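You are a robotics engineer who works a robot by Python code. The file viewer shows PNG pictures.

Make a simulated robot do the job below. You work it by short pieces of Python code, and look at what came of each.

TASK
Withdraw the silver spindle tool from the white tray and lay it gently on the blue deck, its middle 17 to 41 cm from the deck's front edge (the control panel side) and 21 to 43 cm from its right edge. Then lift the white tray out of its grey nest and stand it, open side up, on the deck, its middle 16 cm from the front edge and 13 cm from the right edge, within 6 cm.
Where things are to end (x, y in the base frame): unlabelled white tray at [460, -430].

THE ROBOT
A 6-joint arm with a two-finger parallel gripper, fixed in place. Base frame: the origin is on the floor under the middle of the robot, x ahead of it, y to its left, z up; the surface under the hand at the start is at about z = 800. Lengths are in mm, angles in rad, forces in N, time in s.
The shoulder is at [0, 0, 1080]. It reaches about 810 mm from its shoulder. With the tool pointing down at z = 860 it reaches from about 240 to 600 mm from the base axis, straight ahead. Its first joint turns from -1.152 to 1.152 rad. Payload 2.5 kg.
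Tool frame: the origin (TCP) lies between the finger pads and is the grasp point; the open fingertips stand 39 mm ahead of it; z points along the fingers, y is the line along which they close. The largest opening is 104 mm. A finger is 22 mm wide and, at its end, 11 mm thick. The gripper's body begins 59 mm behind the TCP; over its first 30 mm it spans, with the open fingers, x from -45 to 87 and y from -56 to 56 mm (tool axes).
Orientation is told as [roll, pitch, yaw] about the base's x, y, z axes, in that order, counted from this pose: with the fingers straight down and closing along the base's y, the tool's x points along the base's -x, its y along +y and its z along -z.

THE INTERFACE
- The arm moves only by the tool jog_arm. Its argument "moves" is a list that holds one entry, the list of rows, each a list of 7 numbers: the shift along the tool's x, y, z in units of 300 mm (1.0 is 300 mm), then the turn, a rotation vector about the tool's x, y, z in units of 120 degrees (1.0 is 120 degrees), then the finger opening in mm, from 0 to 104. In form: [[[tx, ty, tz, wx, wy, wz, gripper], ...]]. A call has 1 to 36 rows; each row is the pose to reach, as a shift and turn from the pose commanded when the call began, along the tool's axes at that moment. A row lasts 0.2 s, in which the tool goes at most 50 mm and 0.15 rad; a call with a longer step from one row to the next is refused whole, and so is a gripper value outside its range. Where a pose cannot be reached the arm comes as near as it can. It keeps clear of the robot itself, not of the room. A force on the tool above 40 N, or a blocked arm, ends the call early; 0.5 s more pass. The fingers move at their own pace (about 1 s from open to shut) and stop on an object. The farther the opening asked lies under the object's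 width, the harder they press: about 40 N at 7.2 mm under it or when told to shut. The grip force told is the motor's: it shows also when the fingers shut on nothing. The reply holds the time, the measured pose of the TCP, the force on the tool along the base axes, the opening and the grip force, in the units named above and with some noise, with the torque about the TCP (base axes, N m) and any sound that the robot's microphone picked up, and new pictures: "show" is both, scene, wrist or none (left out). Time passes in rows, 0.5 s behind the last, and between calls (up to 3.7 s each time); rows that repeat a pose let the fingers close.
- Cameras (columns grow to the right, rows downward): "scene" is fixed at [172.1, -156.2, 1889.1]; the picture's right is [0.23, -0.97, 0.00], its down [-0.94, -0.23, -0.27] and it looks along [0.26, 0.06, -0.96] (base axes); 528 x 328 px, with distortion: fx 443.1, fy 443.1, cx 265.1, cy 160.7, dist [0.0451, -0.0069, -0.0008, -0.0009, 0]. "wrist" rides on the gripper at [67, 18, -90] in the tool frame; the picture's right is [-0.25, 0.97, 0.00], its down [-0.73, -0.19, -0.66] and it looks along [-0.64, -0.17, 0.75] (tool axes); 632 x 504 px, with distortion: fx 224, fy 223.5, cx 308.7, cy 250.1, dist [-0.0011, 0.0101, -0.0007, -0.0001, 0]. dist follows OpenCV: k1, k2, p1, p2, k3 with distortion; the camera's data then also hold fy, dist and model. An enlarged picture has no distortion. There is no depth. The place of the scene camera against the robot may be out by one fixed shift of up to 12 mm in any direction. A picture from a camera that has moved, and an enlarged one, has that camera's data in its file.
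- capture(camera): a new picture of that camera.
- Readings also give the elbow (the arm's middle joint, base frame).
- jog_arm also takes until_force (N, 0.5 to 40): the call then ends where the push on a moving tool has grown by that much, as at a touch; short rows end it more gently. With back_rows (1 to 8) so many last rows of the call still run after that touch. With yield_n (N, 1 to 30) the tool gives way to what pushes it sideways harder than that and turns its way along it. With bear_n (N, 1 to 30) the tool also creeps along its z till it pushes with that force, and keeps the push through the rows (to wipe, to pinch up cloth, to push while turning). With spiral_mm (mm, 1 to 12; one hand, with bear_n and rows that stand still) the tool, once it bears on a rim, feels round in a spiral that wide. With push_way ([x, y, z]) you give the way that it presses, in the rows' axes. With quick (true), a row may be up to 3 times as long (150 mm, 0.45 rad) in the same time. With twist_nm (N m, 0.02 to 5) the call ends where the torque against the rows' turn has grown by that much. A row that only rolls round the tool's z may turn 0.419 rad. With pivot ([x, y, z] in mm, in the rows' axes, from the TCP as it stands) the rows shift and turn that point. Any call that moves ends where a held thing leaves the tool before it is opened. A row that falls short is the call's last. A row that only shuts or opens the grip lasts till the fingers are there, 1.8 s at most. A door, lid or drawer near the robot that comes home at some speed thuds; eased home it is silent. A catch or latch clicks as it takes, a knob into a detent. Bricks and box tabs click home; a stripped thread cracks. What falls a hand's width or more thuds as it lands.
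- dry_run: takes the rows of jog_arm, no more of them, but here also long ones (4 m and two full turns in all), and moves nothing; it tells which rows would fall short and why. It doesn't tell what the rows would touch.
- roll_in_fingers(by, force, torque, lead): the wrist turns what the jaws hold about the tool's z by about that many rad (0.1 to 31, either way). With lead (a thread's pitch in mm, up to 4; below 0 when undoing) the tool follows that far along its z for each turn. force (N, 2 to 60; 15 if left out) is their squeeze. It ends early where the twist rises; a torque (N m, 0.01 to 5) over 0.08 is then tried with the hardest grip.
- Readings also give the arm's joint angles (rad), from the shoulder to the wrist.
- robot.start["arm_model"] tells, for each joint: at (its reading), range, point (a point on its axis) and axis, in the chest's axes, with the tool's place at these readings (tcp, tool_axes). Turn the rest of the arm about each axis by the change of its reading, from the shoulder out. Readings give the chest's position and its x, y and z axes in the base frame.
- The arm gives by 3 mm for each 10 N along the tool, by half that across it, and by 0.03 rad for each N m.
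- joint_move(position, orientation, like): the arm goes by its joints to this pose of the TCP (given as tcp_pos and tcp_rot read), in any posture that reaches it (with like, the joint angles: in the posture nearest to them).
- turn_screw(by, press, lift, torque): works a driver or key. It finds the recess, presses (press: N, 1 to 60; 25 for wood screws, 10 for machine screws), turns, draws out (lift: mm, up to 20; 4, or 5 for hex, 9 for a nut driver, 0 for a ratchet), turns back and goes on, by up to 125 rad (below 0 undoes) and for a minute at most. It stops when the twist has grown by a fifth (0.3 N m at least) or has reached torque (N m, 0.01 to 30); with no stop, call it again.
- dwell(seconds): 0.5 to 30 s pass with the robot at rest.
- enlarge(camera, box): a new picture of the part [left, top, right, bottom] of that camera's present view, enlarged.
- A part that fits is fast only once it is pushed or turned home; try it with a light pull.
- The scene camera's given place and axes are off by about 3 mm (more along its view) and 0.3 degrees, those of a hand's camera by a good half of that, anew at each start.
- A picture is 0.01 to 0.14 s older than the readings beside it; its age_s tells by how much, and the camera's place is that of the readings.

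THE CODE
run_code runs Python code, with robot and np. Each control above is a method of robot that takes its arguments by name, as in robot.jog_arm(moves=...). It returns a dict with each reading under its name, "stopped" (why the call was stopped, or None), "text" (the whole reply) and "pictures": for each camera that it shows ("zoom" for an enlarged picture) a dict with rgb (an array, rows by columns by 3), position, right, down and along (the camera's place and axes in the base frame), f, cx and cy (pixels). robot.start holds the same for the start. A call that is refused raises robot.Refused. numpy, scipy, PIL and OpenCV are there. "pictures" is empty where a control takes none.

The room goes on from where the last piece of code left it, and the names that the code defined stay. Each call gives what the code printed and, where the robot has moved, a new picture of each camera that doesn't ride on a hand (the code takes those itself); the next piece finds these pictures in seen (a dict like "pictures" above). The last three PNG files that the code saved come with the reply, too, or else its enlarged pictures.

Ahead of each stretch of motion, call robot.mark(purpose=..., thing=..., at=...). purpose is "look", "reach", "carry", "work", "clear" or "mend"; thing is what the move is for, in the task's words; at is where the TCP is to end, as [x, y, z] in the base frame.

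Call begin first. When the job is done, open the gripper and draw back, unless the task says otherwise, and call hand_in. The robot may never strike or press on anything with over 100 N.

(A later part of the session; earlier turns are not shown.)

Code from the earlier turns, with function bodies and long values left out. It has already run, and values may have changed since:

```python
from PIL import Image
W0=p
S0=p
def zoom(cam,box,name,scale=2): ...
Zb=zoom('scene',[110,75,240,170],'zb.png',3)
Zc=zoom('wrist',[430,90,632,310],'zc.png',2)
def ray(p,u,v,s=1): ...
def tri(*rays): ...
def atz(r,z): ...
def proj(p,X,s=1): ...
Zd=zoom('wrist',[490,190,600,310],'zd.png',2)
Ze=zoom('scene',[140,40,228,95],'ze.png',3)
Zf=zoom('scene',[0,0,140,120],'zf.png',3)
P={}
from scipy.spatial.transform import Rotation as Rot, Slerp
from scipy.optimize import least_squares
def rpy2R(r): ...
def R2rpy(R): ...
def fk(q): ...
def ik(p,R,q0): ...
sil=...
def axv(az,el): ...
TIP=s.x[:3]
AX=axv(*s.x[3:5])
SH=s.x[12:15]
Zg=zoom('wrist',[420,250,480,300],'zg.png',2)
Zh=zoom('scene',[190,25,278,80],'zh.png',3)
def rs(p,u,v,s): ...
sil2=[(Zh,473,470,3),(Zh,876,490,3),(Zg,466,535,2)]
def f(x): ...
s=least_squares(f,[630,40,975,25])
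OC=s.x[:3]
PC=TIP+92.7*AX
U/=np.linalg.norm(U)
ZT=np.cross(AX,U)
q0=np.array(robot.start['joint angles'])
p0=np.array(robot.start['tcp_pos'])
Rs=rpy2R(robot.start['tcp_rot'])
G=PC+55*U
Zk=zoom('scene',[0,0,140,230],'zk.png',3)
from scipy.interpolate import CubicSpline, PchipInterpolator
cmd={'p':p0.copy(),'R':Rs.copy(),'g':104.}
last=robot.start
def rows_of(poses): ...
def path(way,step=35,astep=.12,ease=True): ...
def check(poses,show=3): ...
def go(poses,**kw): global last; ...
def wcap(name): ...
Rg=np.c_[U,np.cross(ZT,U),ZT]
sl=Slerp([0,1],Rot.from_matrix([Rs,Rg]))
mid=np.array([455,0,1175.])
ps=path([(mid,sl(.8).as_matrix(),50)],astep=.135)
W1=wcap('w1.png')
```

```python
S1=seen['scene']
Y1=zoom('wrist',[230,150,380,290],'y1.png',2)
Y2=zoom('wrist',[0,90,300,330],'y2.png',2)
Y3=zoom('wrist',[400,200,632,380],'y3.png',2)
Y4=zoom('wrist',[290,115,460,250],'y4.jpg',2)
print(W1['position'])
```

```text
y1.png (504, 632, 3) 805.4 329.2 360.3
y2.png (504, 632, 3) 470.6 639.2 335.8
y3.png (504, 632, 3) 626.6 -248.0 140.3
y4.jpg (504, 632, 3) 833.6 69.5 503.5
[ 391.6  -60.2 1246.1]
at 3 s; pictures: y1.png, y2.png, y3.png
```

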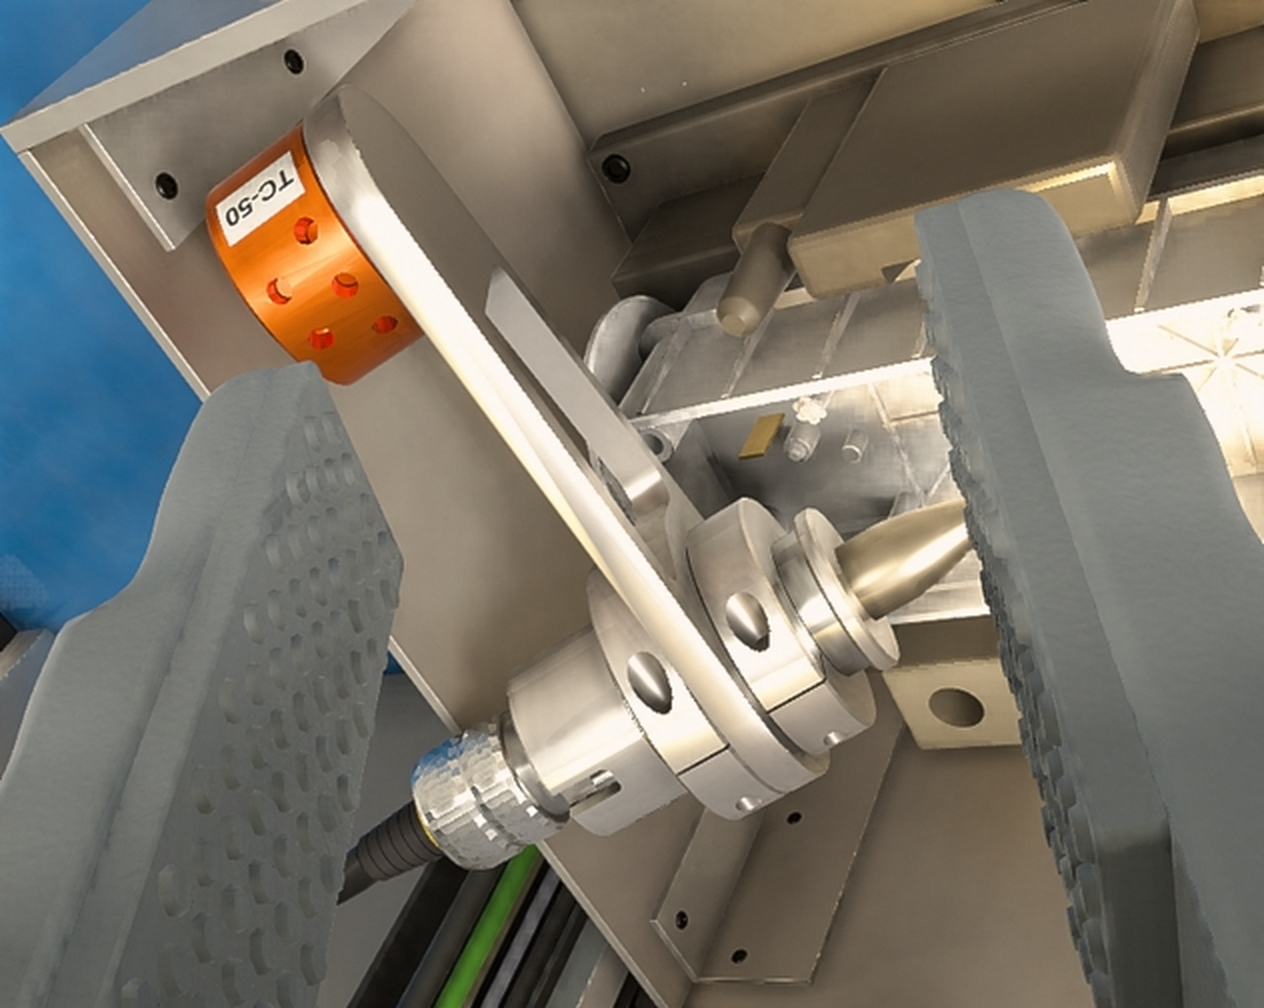

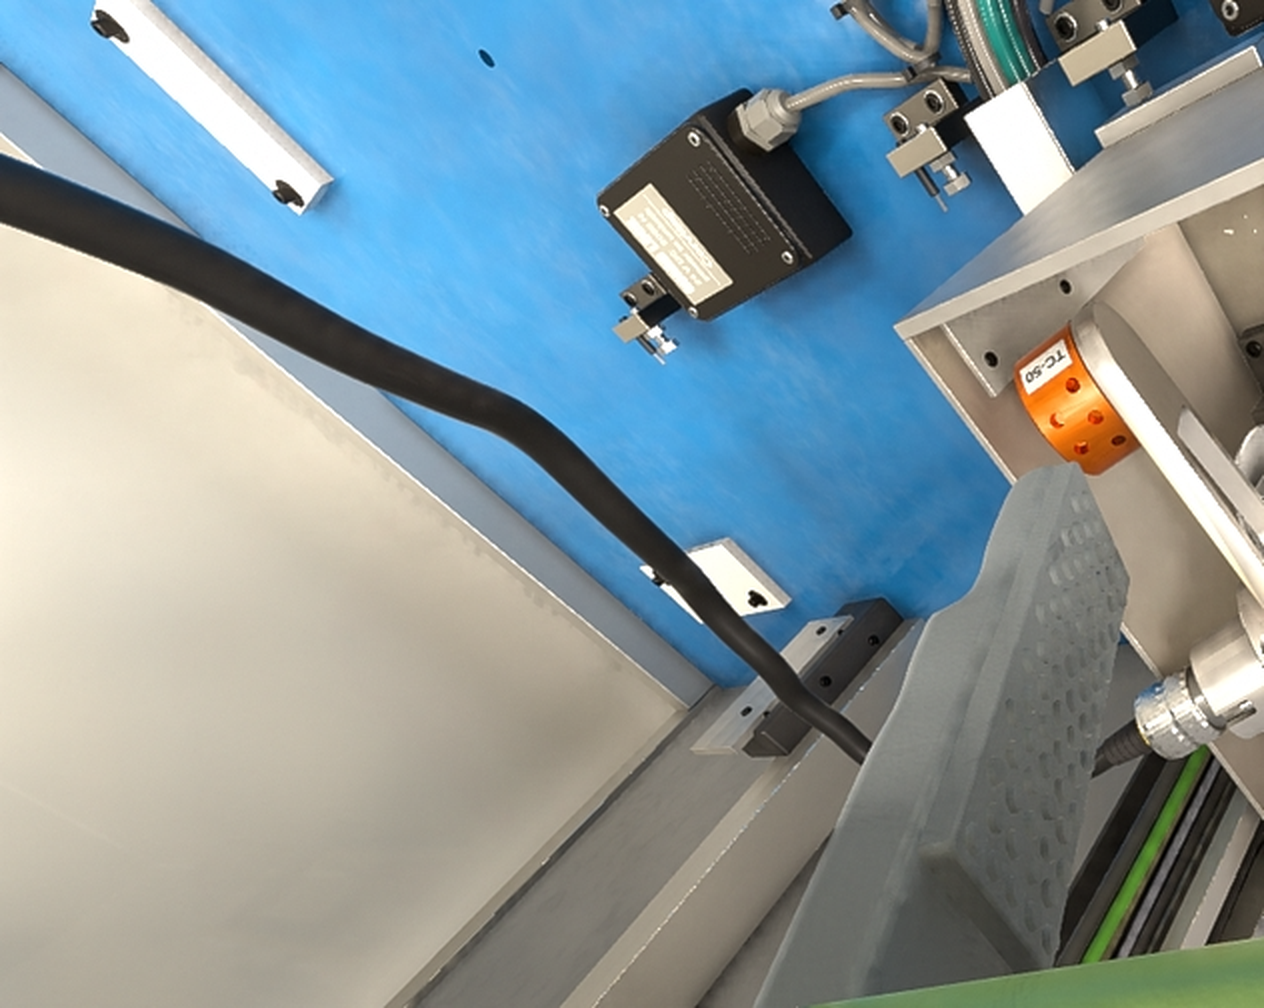

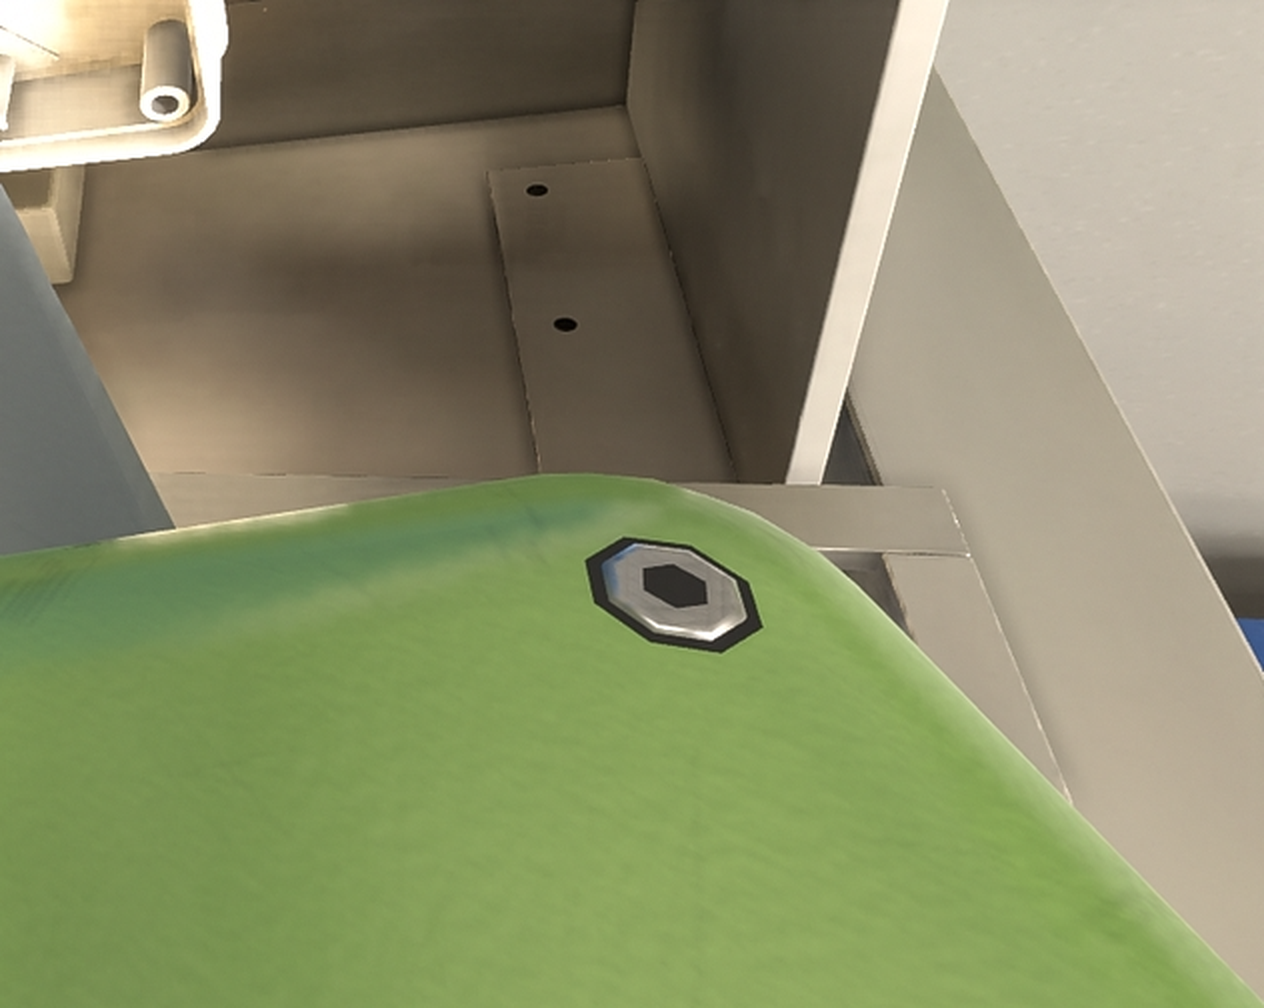

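```python
obs={
'slit1front':[(Ze,401,458,3),(Zd,660,396,2),(Y1,827,681,2)],
'slit1back':[(Ze,404,322,3),(Zd,672,467,2),(Y1,768,713,2)],
'slit2front':[(Ze,397,229,3),(Zd,699,524,2),(Y1,729,747,2)],
'slit2back':[(Ze,401,98,3),(Zd,708,590,2),(Y1,677,774,2)],
'hole1':[(Ze,253,372,3),(Zd,755,395,2),(Y1,833,738,2)],
'hole2':[(Ze,234,148,3),(Zd,803,517,2),(Y1,748,804,2)],
'lab1':[(Zh,859,415,3),(Zg,548,640,2),(Y1,214,205,2)],
'lab2':[(Zh,794,407,3),(Zg,660,660,2),(Y1,229,246,2)],
'lab3':[(Zh,847,583,3),(Zg,505,465,2),(Y1,289,151,2)],
'scr':[(Zh,940,278,3),(Zg,407,680,2),(Y1,166,185,2)],
'brackhole_top':[(Zf,1108,128,3),(Zd,962,595,2),(Y1,681,919,2)],
'brackhole_left':[(Zf,1030,153,3),(Zd,1085,542,2),(Y1,739,955,2)],
'brackhole_left2':[(Zf,1095,268,3),(Zd,861,386,2),(Y1,795,818,2)],
'blockhole2':[(Zf,1135,516,3),(Zd,786,153,2),(Y1,956,706,2)],
'postR':[(Ze,790,672,3),(Zd,268,296,2),(Y1,810,410,2)],
'screwBR':[(Zh,406,767,3),(Y1,616,168,2)],
'screwR':[(Zb,895,885,3),(Zc,540,163,2),(W1,870.5,262.5,2)],
'bossR':[(Zb,690,638,3),(Zc,806,272,2),(W1,842,380,2)],
'bossL':[(Zb,455,586,3),(Zc,984,230,2),(Y3,165,103,2)],
}
def f(sh):
    r=[]
    for k,ob in obs.items():
        rr=[ray(*o) for o in ob];rr=[(o+sh if o[2]>1800 else o,d) for o,d in rr]
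        X,e=tri(*rr)
        for o,d in rr:r+=list(np.cross(X-o,d))
    return np.r_[r,sh*.1]
SH=least_squares(f,SH).x;print(SH)
for k,ob in obs.items():
    X,e=tri(*[rs(*o) for o in ob]);P[k]=X;d=X-PC
    print(k,X,e,'wrist only',tri(*[rs(*o) for o in ob[1:]])[0] if len(ob)>2 else '', 'loc',np.array([d@AX,d@U,d@ZT]))
def onplane(r,p,n):
    o,d=r;return o+d*((p-o)@n)/(d@n)
for uv in [(498,268),(487,312),(585,440),(632,505),(667,490),(655,462),(357,160),(345,90),(400,150),(700,520),(520,385),(690,610),(800,765)]:
    X=onplane(rs(Y1,*uv,2),PC-5.5*AX,AX);print(uv,round((X-PC)@U,1),round((X-PC)@ZT,1))
print('frame',tri(rs(Zk,398,737,3),rs(Y3,945,490,2)))
for (u,v,w) in [(10,190,66),(250,290,60),(450,395,52),(600,495,42),(740,640,34),(850,742,29)]:
    o,d=rs(Y2,u,v,2);o,d1=rs(Y2,u+.3*w,v-.4*w,2);o,d2=rs(Y2,u-.3*w,v+.4*w,2)
    a=np.linalg.norm(d1-d2);print(np.round(d,2).tolist(),[ (o+d*D/a).round().tolist() for D in (13,16,20)])
```

```text
[-0.6 -5.3 10.4]
slit1front [578.1 174.9 990.3] [0.1 0.6 0.7] wrist only [578.  174.9 990.4] loc [-20.   -4.  -27.5]
slit1back [593.2 177.6 997.2] [0.2 0.5 0.6] wrist only [594.6 179.3 995.7] loc [ -3.2  -4.5 -26.7]
slit2front [ 600.8  178.3 1007.4] [0.1 0.6 0.6] wrist only [ 603.3  180.9 1005.1] loc [  8.2  -4.  -32.4]
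slit2back [ 615.2  180.9 1013.5] [0.1 0.4 0.5] wrist only [ 616.4  182.2 1012.4] loc [ 24.   -4.5 -31.1]
hole1 [587.  198.  986.9] [0.1 0.5 0.6] wrist only [589.  200.4 984.8] loc [-10.7 -25.6 -19.2]
hole2 [ 608.4  202.9 1004.1] [0.1 0.6 0.7] wrist only [ 610.8  205.5 1001.8] loc [ 16.6 -27.3 -24.6]
lab1 [659.8  20.  991.3] [0.1 0.6 0.7] wrist only [659.2  19.8 991.8] loc [ 32.7 160.8  -0. ]
lab2 [654.5  26.5 999.7] [0.1 0.5 0.6] wrist only [ 653.5   26.1 1000.5] loc [ 32.7 153.7  -9.6]
lab3 [641.1  17.5 982.3] [0.1 0.4 0.4] wrist only [640.5  17.3 982.8] loc [ 11.9 160.6  -0.5]
scr [693.9  19.2 968.4] [0.2 0.6 0.6] wrist only [692.1  18.6 969.8] loc [ 52.4 166.1  35.7]
brackhole_top [694.4 299.2 967. ] [0.5 0.9 0.9] wrist only [699.4 304.3 963.1] loc [  88.1 -111.1   52.3]
brackhole_left [681.  318.5 967.1] [0.3 0.8 0.8] wrist only [683.5 321.3 965.1] loc [  78.8 -132.1   47.2]
brackhole_left2 [680.9 318.4 905.5] [0.1 0.9 1. ] wrist only [683.8 321.9 902.6] loc [  50.9 -132.6  102.1]
blockhole2 [613.8 290.4 883.2] [0.1 0.4 0.5] wrist only [614.8 291.8 881.9] loc [ -22.1 -114.4   90.3]
postR [588.  138.7 927.1] [0.6 0.3 0.3] wrist only [588.3 139.4 926.4] loc [-44.4  32.6  31.4]
screwBR [681.1 106.  816.9] [0. 0.] wrist only  loc [-16.2  76.9 169.7]
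screwR [416.  104.8 818.7] [0.4 0.1 0.3] wrist only [415.7 104.4 819.3] loc [-249.6   41.3   49.1]
bossR [435.1 137.8 930.2] [0.2 0.1 0.2] wrist only [435.4 138.5 929.3] loc [-178.1   12.4  -40. ]
bossL [434.5 191.7 930.3] [0.3 0.8 0.5] wrist only [434.  189.9 932.2] loc [-171.7  -41.1  -37.4]
(498, 268) 112.0 13.8
(487, 312) 113.4 -16.7
(585, 440) 76.9 -16.8
(632, 505) 58.0 -18.7
(667, 490) 41.2 15.9
(655, 462) 46.3 23.3
(357, 160) 155.1 -24.6
(345, 90) 163.7 0.6
(400, 150) 146.6 7.1
(700, 520) 24.9 24.8
(520, 385) 100.6 -31.0
(690, 610) 34.8 -34.0
(800, 765) -13.4 -41.1
frame (array([ 298.3,  240.2, 1025.1]), array([1., 1.]))
[0.94, -0.22, -0.28] [[704.0, -132.0, 1153.0], [776.0, -149.0, 1131.0], [873.0, -171.0, 1103.0]]
[0.94, -0.12, -0.33] [[692.0, -100.0, 1141.0], [761.0, -109.0, 1117.0], [854.0, -122.0, 1084.0]]
[0.93, -0.02, -0.37] [[698.0, -65.0, 1126.0], [768.0, -66.0, 1098.0], [863.0, -68.0, 1061.0]]
[0.92, 0.1, -0.38] [[734.0, -23.0, 1103.0], [813.0, -15.0, 1070.0], [919.0, -3.0, 1026.0]]
[0.9, 0.26, -0.36] [[778.0, 50.0, 1089.0], [867.0, 76.0, 1053.0], [986.0, 110.0, 1005.0]]
[0.86, 0.38, -0.35] [[809.0, 127.0, 1077.0], [905.0, 170.0, 1038.0], [1034.0, 227.0, 986.0]]
at 3 s; pictures: none, as the robot has not moved
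```

View /workdir/runs/start0/y4.jpg

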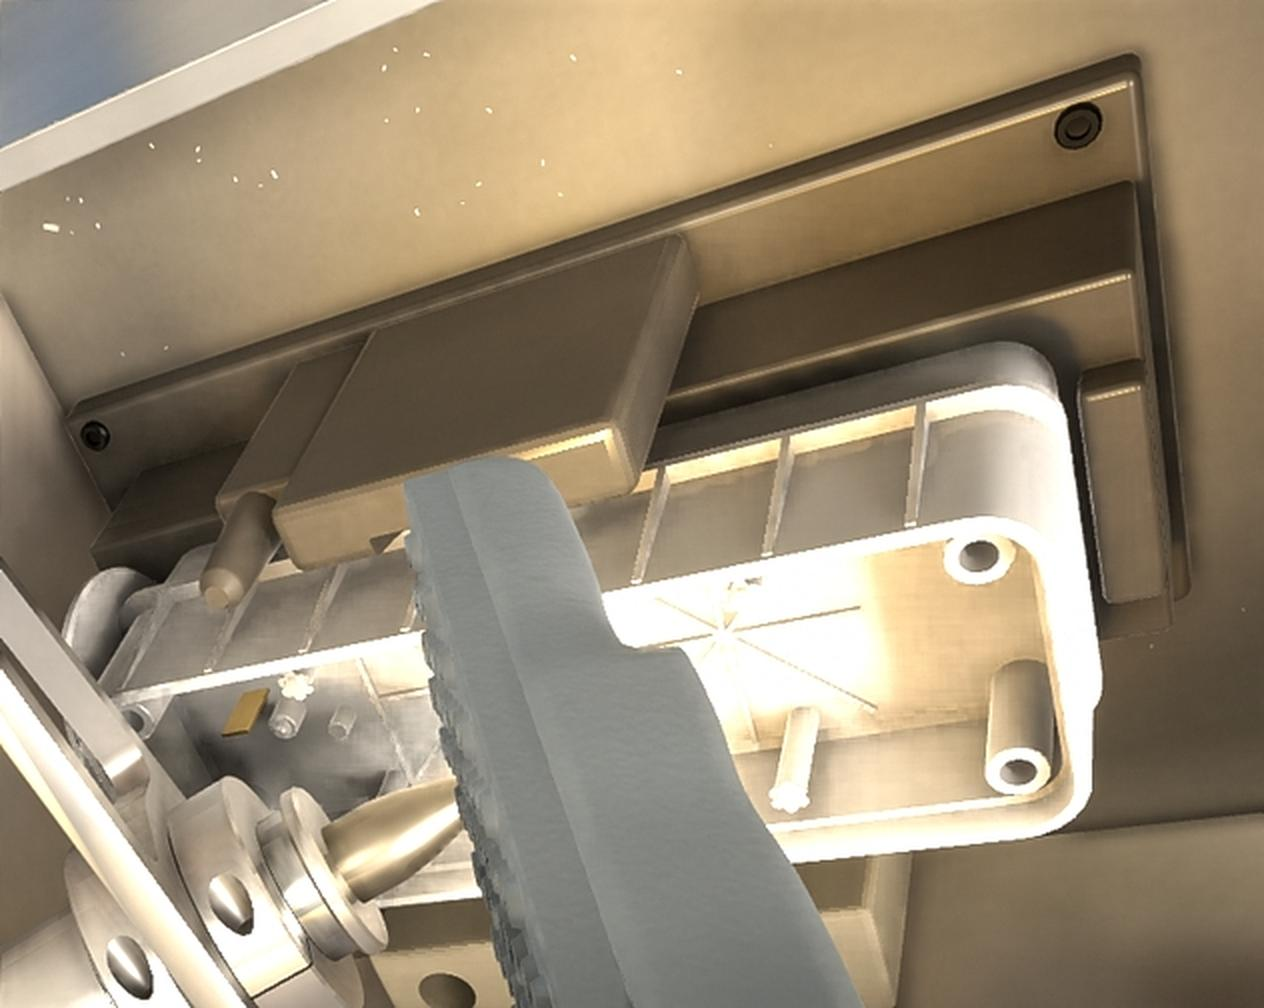

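```python
from PIL import ImageDraw
sil3=sil+[(Y1,712,515,2,0),(Y1,850,744,2,0),(Y1,790,794,2,1),(Y1,550,650,2,4),(Y1,650,812,2,4),(Y1,850,537,2,3),(Y1,885,614,2,3),(Y1,455,738,2,5),(Y1,520,856,2,5)]
def f(x):
    T=x[:3];a=axv(*x[3:5]);r=[]
    for p,u,v,s,k in sil3:
        o,d=rs(p,u,v,s);n=np.cross(a,d);n/=np.linalg.norm(n);r.append(abs((T-o)@n)-x[5+k])
    for o,d in [rs(Zb,686,223,3),rs(Zd,489,63,2)]: r+=list(np.cross(T-o,d))
    return r
s=least_squares(f,[529.6,169.2,927.3,.15,.52,33,38,22,10,26,18,4]);print(np.round(s.x,3).tolist(),s.fun)
TIP=s.x[:3];AX=axv(*s.x[3:5])
sp=[(P[k]-TIP)@AX for k in('slit1front','slit1back','slit2front','slit2back','lab3')];print(sp)
sm=(sp[1]+sp[2])/2
sil2=[(Zh,473,470,3),(Zh,876,490,3),(Zg,466,535,2),(Y1,260,155,2),(Y1,385,361,2)]
def f(x):
    r=[(x[:3]-TIP)@AX-sm]
    for p,u,v,s in sil2:
        o,d=rs(p,u,v,s);n=np.cross(AX,d);n/=np.linalg.norm(n);r.append(abs((x[:3]-o)@n)-x[3])
    return r
s=least_squares(f,[630,40,975,25]);print(s.x,s.fun);OC=s.x[:3]
PC=TIP+sm*AX;U=OC-PC;LU=np.linalg.norm(U);U/=LU;ZT=np.cross(AX,U);print(PC,LU,AX.tolist(),U.tolist(),ZT.tolist())
for uv in [(498,268),(487,312),(585,440),(632,505),(667,490),(655,462),(580,365),(357,160),(345,90),(400,150),(700,520),(520,385),(690,610),(800,765),(660,545)]:
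    X=onplane(rs(Y1,*uv,2),PC-5.7*AX,AX);print(uv,round((X-PC)@U,1),round((X-PC)@ZT,1))
def overlay(p,name,lines,s=2):
    im=Image.fromarray(p['rgb']);im=im.resize((im.width*s,im.height*s),Image.LANCZOS);d=ImageDraw.Draw(im)
    for L,c in lines: d.line([tuple(x) for x in proj(p,np.array(L)-(SH if p['position'][2]>1800 else 0),s)],fill=c,width=1)
    im.save(name)
th=np.linspace(0,2*np.pi,60)
def circ(c,r): return c+r*(np.outer(np.cos(th),U)+np.outer(np.sin(th),ZT))
def toollines(): return [(circ(PC-5.7*AX,38.5),'red'),(circ(OC-5.7*AX,25.3),'red'),(circ(PC+21.5*AX,38.5),'blue'),(circ(PC-22.4*AX,33.4),'blue'),(circ(OC+5.7*AX,25.3),'blue'),([PC-5.7*AX,OC-5.7*AX],'red'),([TIP,TIP+200*AX],'green')]
overlay(Y1,'o.png',toollines())
Zl=zoom('scene',[140,45,260,160],'zl.png',3)
```

```text
[531.637, 168.864, 926.553, 0.139, 0.488, 34.287, 39.166, 23.15, 10.792, 25.812, 18.267, 4.591] [-0.5 -0.2  0.1 -0.8  0.1 -0.  -0.9  0.1 -0.1  0.4 -0.4 -0.1 -0.   0.2
 -0.2  0.1  0.5 -0.8  0.1 -0.2 -1.   0.1 -0.2  0.1 -0.  -0.3  1.7  0.8
 -0.2  0.4 -0.   0.2 -0.   1.1 -0.   0.1  0.   0.  -0.1 -0.1]
[np.float64(71.30418383309018), np.float64(88.09482187127864), np.float64(99.57047902784258), np.float64(115.35209730826877), np.float64(103.4188274737287)]
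[633.8  40.5 969.5  25.6] [ 0.   0.2 -0.  -0.1  0.1 -0.2]
[613.7 180.3 970.6] 141.26003311775798 [0.874536064096164, 0.12225002847080078, 0.46929905511739367] [0.14250372429909397, -0.9897641095282569, -0.007726321933802351] [0.4635508183143376, 0.07363381033820174, -0.8830054930832457]
(498, 268) 114.1 16.3
(487, 312) 115.6 -17.5
(585, 440) 77.9 -16.2
(632, 505) 58.5 -17.6
(667, 490) 40.4 21.5
(655, 462) 45.6 29.7
(580, 365) 80.2 25.8
(357, 160) 158.3 -27.7
(345, 90) 167.3 -0.3
(400, 150) 149.8 7.6
(700, 520) 23.2 32.3
(520, 385) 102.4 -32.8
(690, 610) 34.7 -33.6
(800, 765) -14.9 -39.7
(660, 545) 46.6 -19.3
zl.png (328, 528, 3) 1269.6 449.5 330.1
at 3 s; pictures: o.png, zl.png
```

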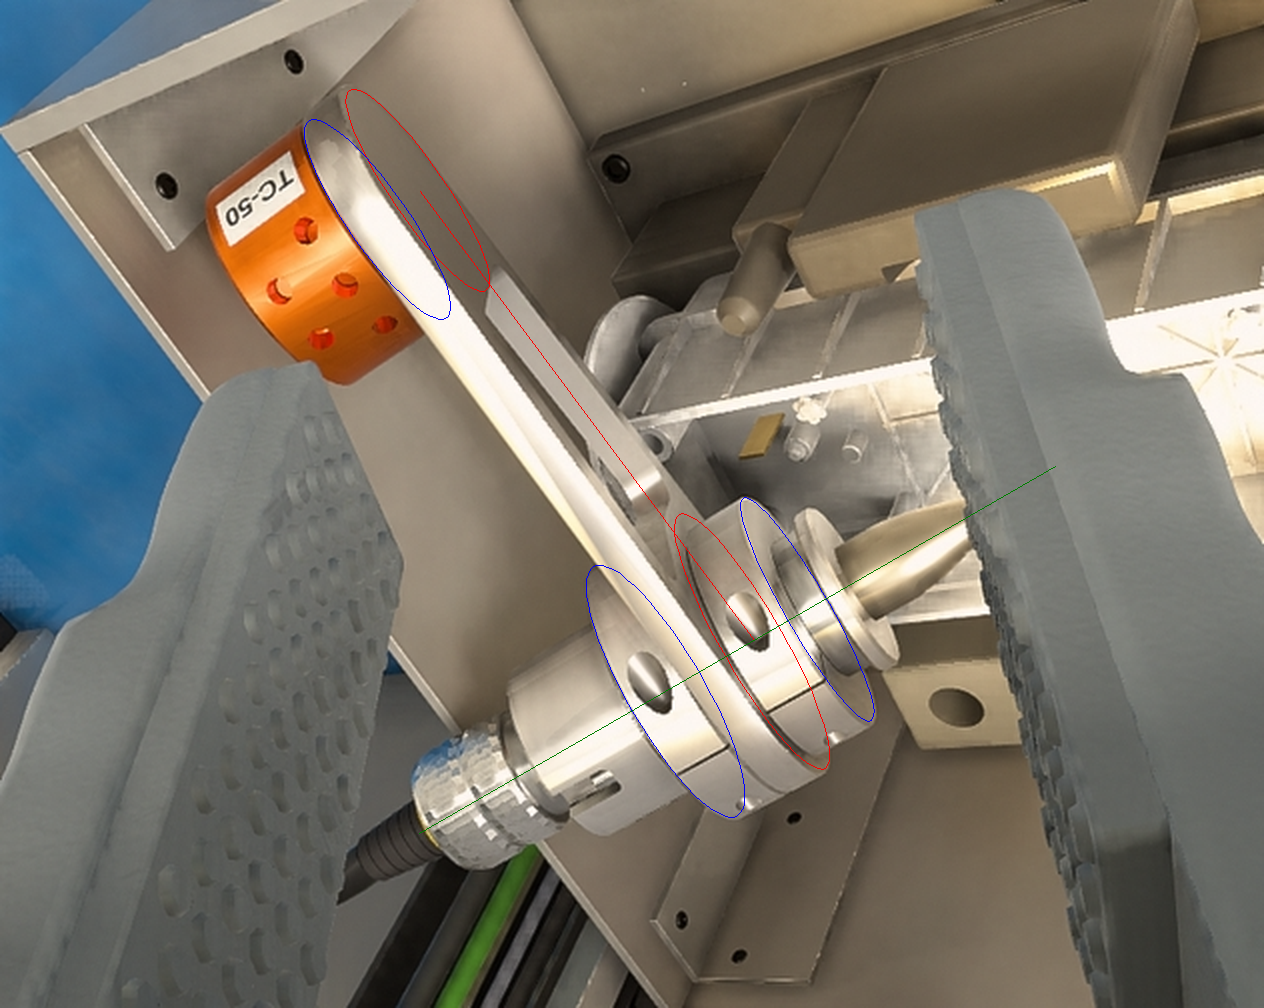

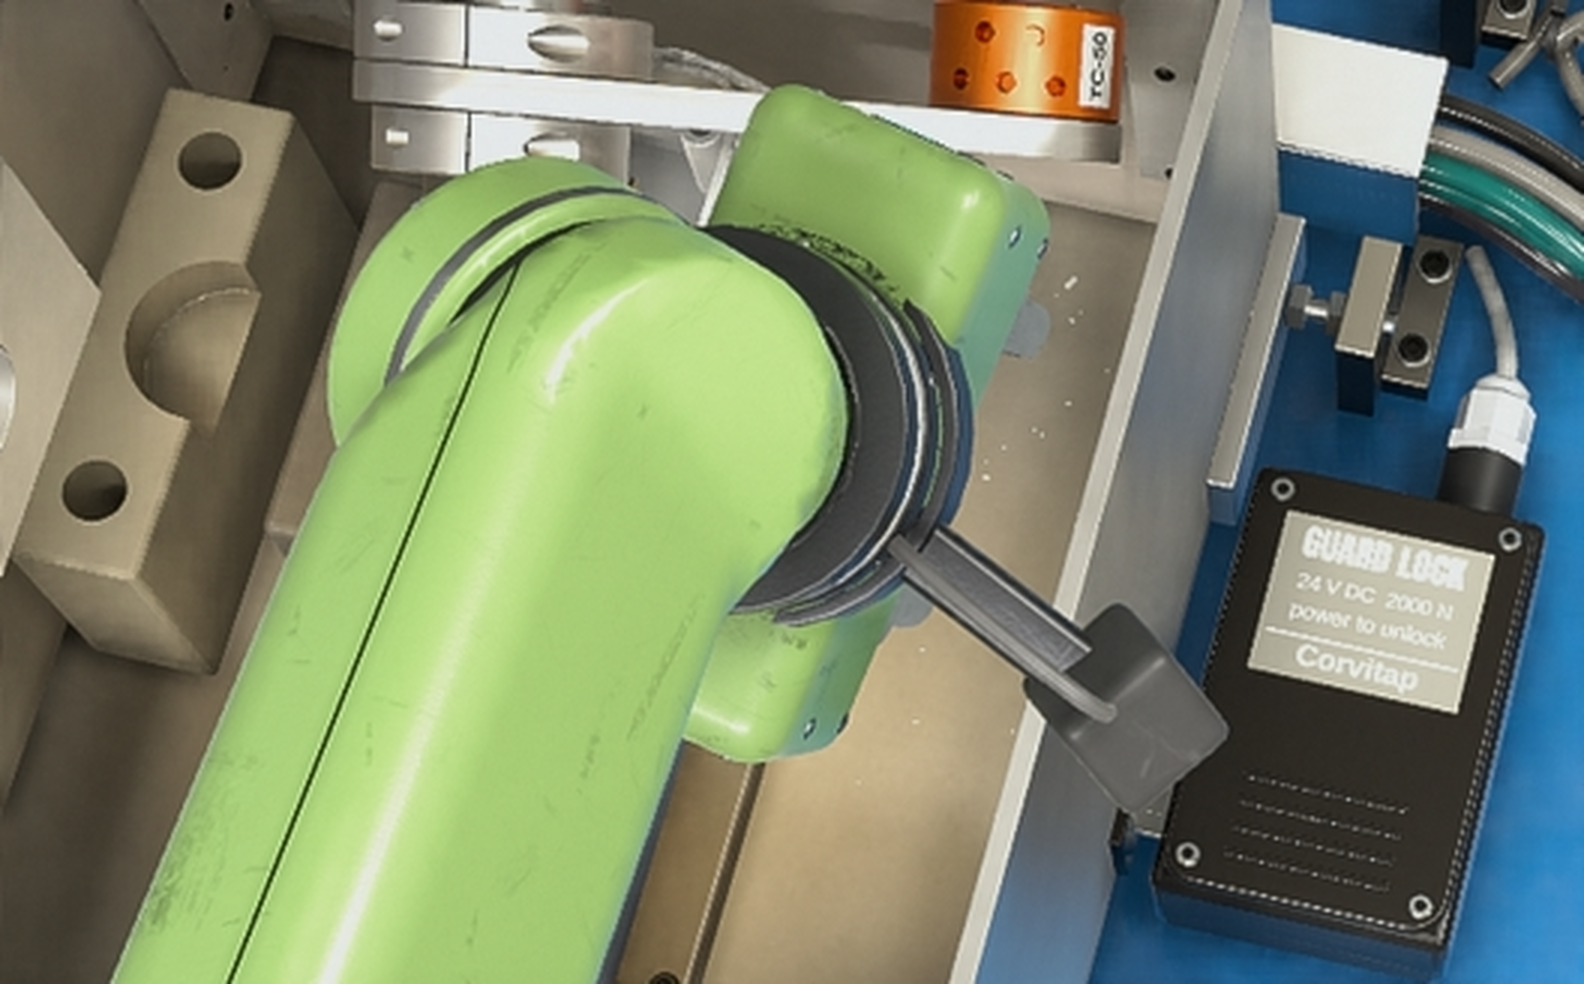

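```python
obs2={
'rib1top':[(Zb,754,603,3),(Zc,762,316,2),(Y4,910,525,2)],
'rib2top':[(Zb,789,494,3),(Zc,741,386,2),(Y4,767,555,2)],
'rib3top':[(Zb,823,385,3),(Zc,721,449,2),(Y4,637,583,2)],
'rib1bot':[(Zb,806,660,3),(Zc,682,281,2),(Y4,921,402,2)],
'rib2bot':[(Zb,838,556,3),(Zc,663,348,2),(Y4,786,436,2)],
'rib5top':[(Ze,799,920,3),(Y4,404,631,2)],
'rib6top':[(Ze,855,740,3),(Y4,304,652,2)],
'rib7top':[(Ze,910,563,3),(Y4,208,671,2)],
'pin':[(Ze,1008,652,3),(Y4,219,598,2)],
'star1':[(Zb,680,420,3),(Y4,722,635,2)],
'sideblockFR':[(Zb,945,430,3),(Zc,607,440,2),(Y4,610,430,2)],
'nesttopFR':[(Zb,790,855,3),(Zc,648,156,2),(Y4,1132,273,2)],
'stopFR':[(Zb,703,825,3),(Zc,721,149,2),(Y4,1140,387,2)],
'bossBR':[(Ze,885,358,3),(Y4,133,722,2)],
}
for k,ob in obs2.items():
    X,e=tri(*[rs(*o) for o in ob]);P[k]=X;print(k,X,e)
# pad extents in tool frame
for uv in [(182,320),(185,465),(435,645),(395,825)]:
    X=onplane(rs(Zc,*uv,2),p0+52*Rs[:,1],Rs[:,1]);print(uv,Rs.T@(X-p0))
p1=np.array(last['tcp_pos']);R1=rpy2R(last['tcp_rot'])
for uv in [(691,358),(696,418),(743,535),(748,603)]:
    X=onplane(rs(W1,*uv,2),p1+24.4*R1[:,1],R1[:,1]);print(uv,R1.T@(X-p1))
for uv in [(522,403),(546,458),(458,586),(510,640)]:
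    X=onplane(rs(W1,*uv,2),p1-24.4*R1[:,1],R1[:,1]);print(uv,R1.T@(X-p1))
for uv in [(448,407),(477,455),(358,568),(410,622)]:
    X=onplane(rs(W0,*uv,2),p0-52*Rs[:,1],Rs[:,1]);print(uv,Rs.T@(X-p0))
```

```text
rib1top [444.5 124.4 935.6] [0.3 0.6 0.6]
rib2top [470.6 124.2 936.3] [0.2 0.1 0.2]
rib3top [497.  124.7 935.9] [0.7 0.6 0.1]
rib1bot [444.4 120.3 897.3] [0.7 0.3 0.6]
rib2bot [470.8 120.6 896.7] [0.4 0.2 0.3]
rib5top [550.2 124.3 936.7] [0.1 0.1]
rib6top [576.8 124.7 936. ] [0.4 0.4]
rib7top [603.7 124.9 935.3] [0.2 0.2]
pin [598.8 111.9 924.4] [0.6 0.6]
star1 [494.  165.  899.4] [0.1 0.1]
sideblockFR [503.5 104.2 903.7] [1.3 0.7 1.2]
nesttopFR [407.2 119.8 863.5] [0.2 0.8 0.8]
stopFR [407.3 138.8 874.2] [0.2 1.2 1.3]
bossBR [633.7 137.2 932.4] [0.1 0.1]
(182, 320) [ 7.4 52.  48.6]
(185, 465) [-13.9  52.   48.7]
(435, 645) [  7.8  52.  -23.9]
(395, 825) [-14.8  52.  -22.4]
(691, 358) [ 9.7 24.4 35.6]
(696, 418) [-30.4  24.4  67.8]
(743, 535) [  8.9  24.4 -35.3]
(748, 603) [-16.9  24.4 -31.2]
(522, 403) [ 13.7 -24.4  24.6]
(546, 458) [ -5.6 -24.4  24. ]
(458, 586) [ 14.8 -24.4 -41. ]
(510, 640) [ -6.2 -24.4 -38.9]
(448, 407) [ 12.1 -52.   35.4]
(477, 455) [ -7.4 -52.   36.3]
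(358, 568) [ 11.6 -52.  -29.4]
(410, 622) [ -7.8 -52.  -29.6]
at 3 s; pictures: none, as the robot has not moved
```

```python
Rg=np.c_[U,np.cross(ZT,U),ZT]
G=PC+70*U-11*ZT
ps=path([(G-125*ZT+6*U,Rg,44),(G-80*ZT,Rg,44)])
check(ps)
robot.mark(purpose='reach',thing='silver spindle tool',at=G.round().tolist())
go(ps)
W2=wcap('w2.png')
X1=zoom('wrist',[150,60,450,320],'x1.jpg',2)
overlay(X1,'o.png',toollines())
```

```text
0 [ 464.   10. 1172.] [-0.03, 0.26, 0.0, 1.51, -0.34, 1.13, -1.67] 0.0 wrist [ 382.   12. 1364.]
3 [ 525.   69. 1133.] [-0.13, 0.45, 0.0, 1.4, -0.26, 0.96, -1.77] 0.0 wrist [ 431.   57. 1318.]
6 [ 576.  102. 1063.] [-0.18, 0.67, 0.0, 1.28, -0.23, 0.82, -1.74] 0.0 wrist [ 480.   87. 1247.]
7 [ 581.  104. 1050.] [-0.18, 0.7, 0.0, 1.27, -0.22, 0.79, -1.73] 0.0 wrist [ 485.   89. 1234.]
every row is in reach
time_s: 5.4
tcp_pos: [582.2, 102.5, 1050.2]
tcp_rot: [-0.485, -0.011, 1.71]
ft_force: [0.0, 0.9, 0.4]
wrist_torque: [0.02, 0.02, 0.04]
opening: 44.8
grasp_force: 0.0
joint angles: [-0.178, 0.703, 0.0, 1.269, -0.222, 0.796, -1.728]
elbow: [229.5, 41.9, 1312.3]
joints allow a turn about the tool's z of: [4.712, -1.222]
chest position: [-0.6, -0.7, 1079.6]
chest axes: [[1.0, 0.0, 0.0], [0.0, 1.0, 0.0], [0.0, 0.0, 1.0]]
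stopped None cmd [ 581.5  104.4 1050.4] [-0.489, -0.008, 1.714]
x1.jpg (504, 632, 3) 435.5 332.5 367.9
at 5 s; pictures: scene, w2.png, o.png
```

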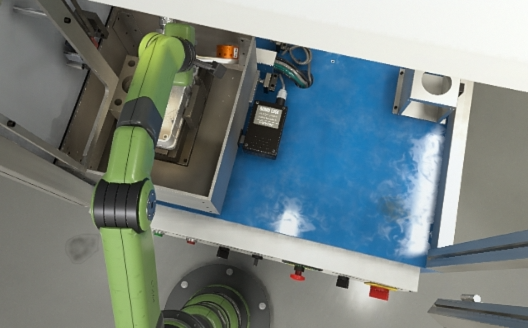

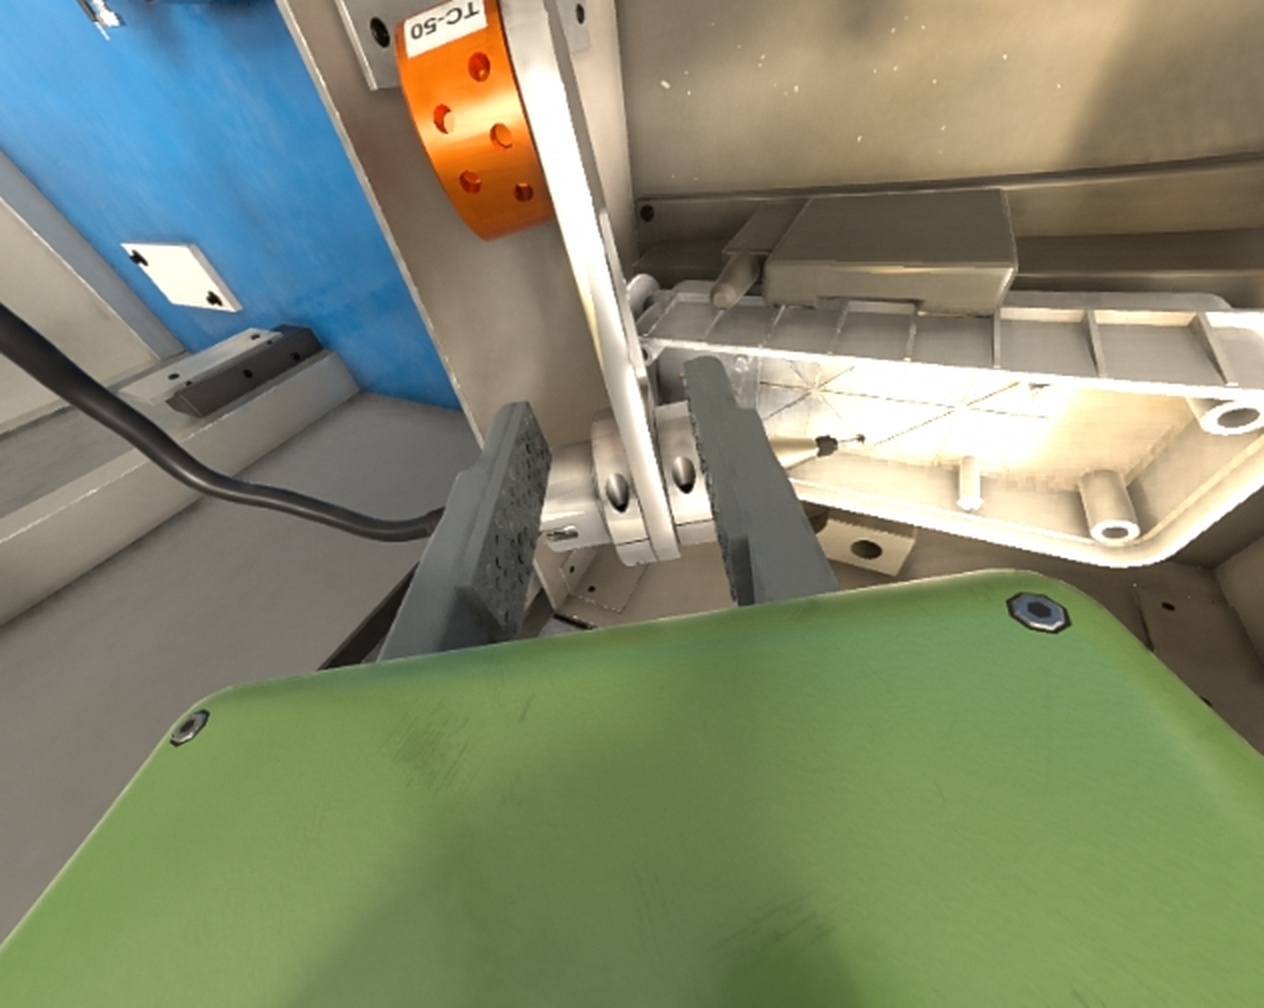

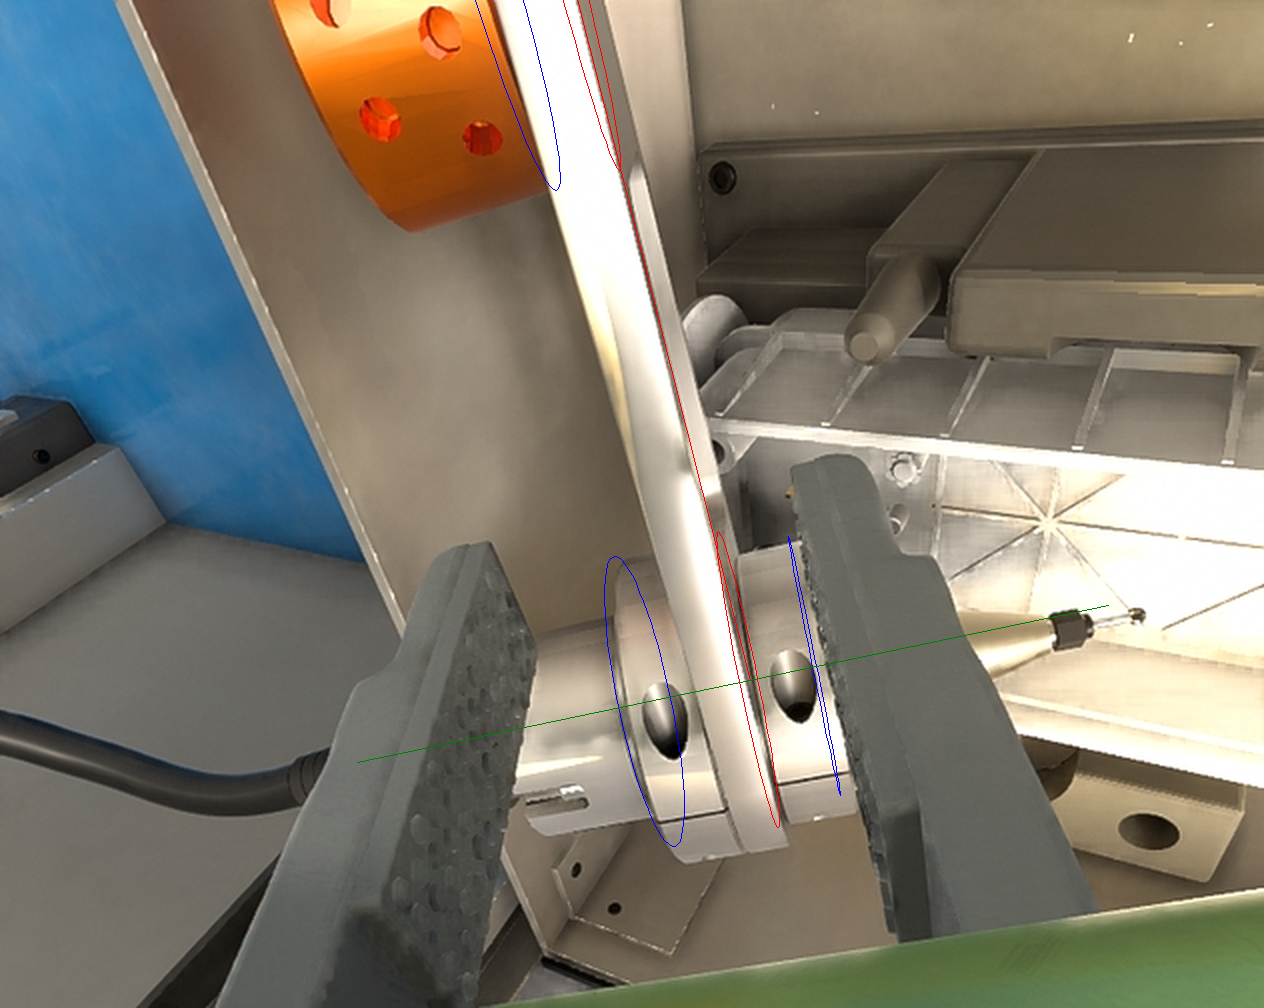

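```python
X2=zoom('wrist',[160,0,340,140],'x2.png',2)
X3=zoom('wrist',[260,180,450,310],'x3.png',2)
X4=zoom('wrist',[400,110,632,295],'x4.png',2)
for p in (W0,Zc,Zd,Zg,W1,Y1,Y2,Y3,Y4,W2,X1,X2,X3,X4): print(p['position'],p['along'].tolist(),p['right'].tolist())
```

```text
x2.png (504, 632, 3) 789.8 521.7 880.2
x3.png (504, 632, 3) 745.6 162.1 268.8
x4.png (504, 632, 3) 610.9 -231.2 381.3
[ 237.1 -167.3 1303.2] [0.6349, -0.1661, -0.7545] [0.2548, 0.967, 0.0016]
[ 237.1 -167.3 1303.2] [0.6349, -0.1661, -0.7545] [0.2548, 0.967, 0.0016]
[ 237.1 -167.3 1303.2] [0.6349, -0.1661, -0.7545] [0.2548, 0.967, 0.0016]
[ 237.1 -167.3 1303.2] [0.6349, -0.1661, -0.7545] [0.2548, 0.967, 0.0016]
[ 391.6  -60.2 1246.1] [0.5625, 0.5722, -0.5969] [-0.8245, 0.4422, -0.353]
[ 391.6  -60.2 1246.1] [0.5625, 0.5722, -0.5969] [-0.8245, 0.4422, -0.353]
[ 391.6  -60.2 1246.1] [0.5625, 0.5722, -0.5969] [-0.8245, 0.4422, -0.353]
[ 391.6  -60.2 1246.1] [0.5625, 0.5722, -0.5969] [-0.8245, 0.4422, -0.353]
[ 391.6  -60.2 1246.1] [0.5625, 0.5722, -0.5969] [-0.8245, 0.4422, -0.353]
[ 533.7   27.7 1118.7] [0.4036, 0.7058, -0.5822] [-0.8834, 0.1351, -0.4486]
[ 533.7   27.7 1118.7] [0.4036, 0.7058, -0.5822] [-0.8834, 0.1351, -0.4486]
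[ 533.7   27.7 1118.7] [0.4036, 0.7058, -0.5822] [-0.8834, 0.1351, -0.4486]
[ 533.7   27.7 1118.7] [0.4036, 0.7058, -0.5822] [-0.8834, 0.1351, -0.4486]
[ 533.7   27.7 1118.7] [0.4036, 0.7058, -0.5822] [-0.8834, 0.1351, -0.4486]
at 5 s; pictures: x2.png, x3.png, x4.png
```

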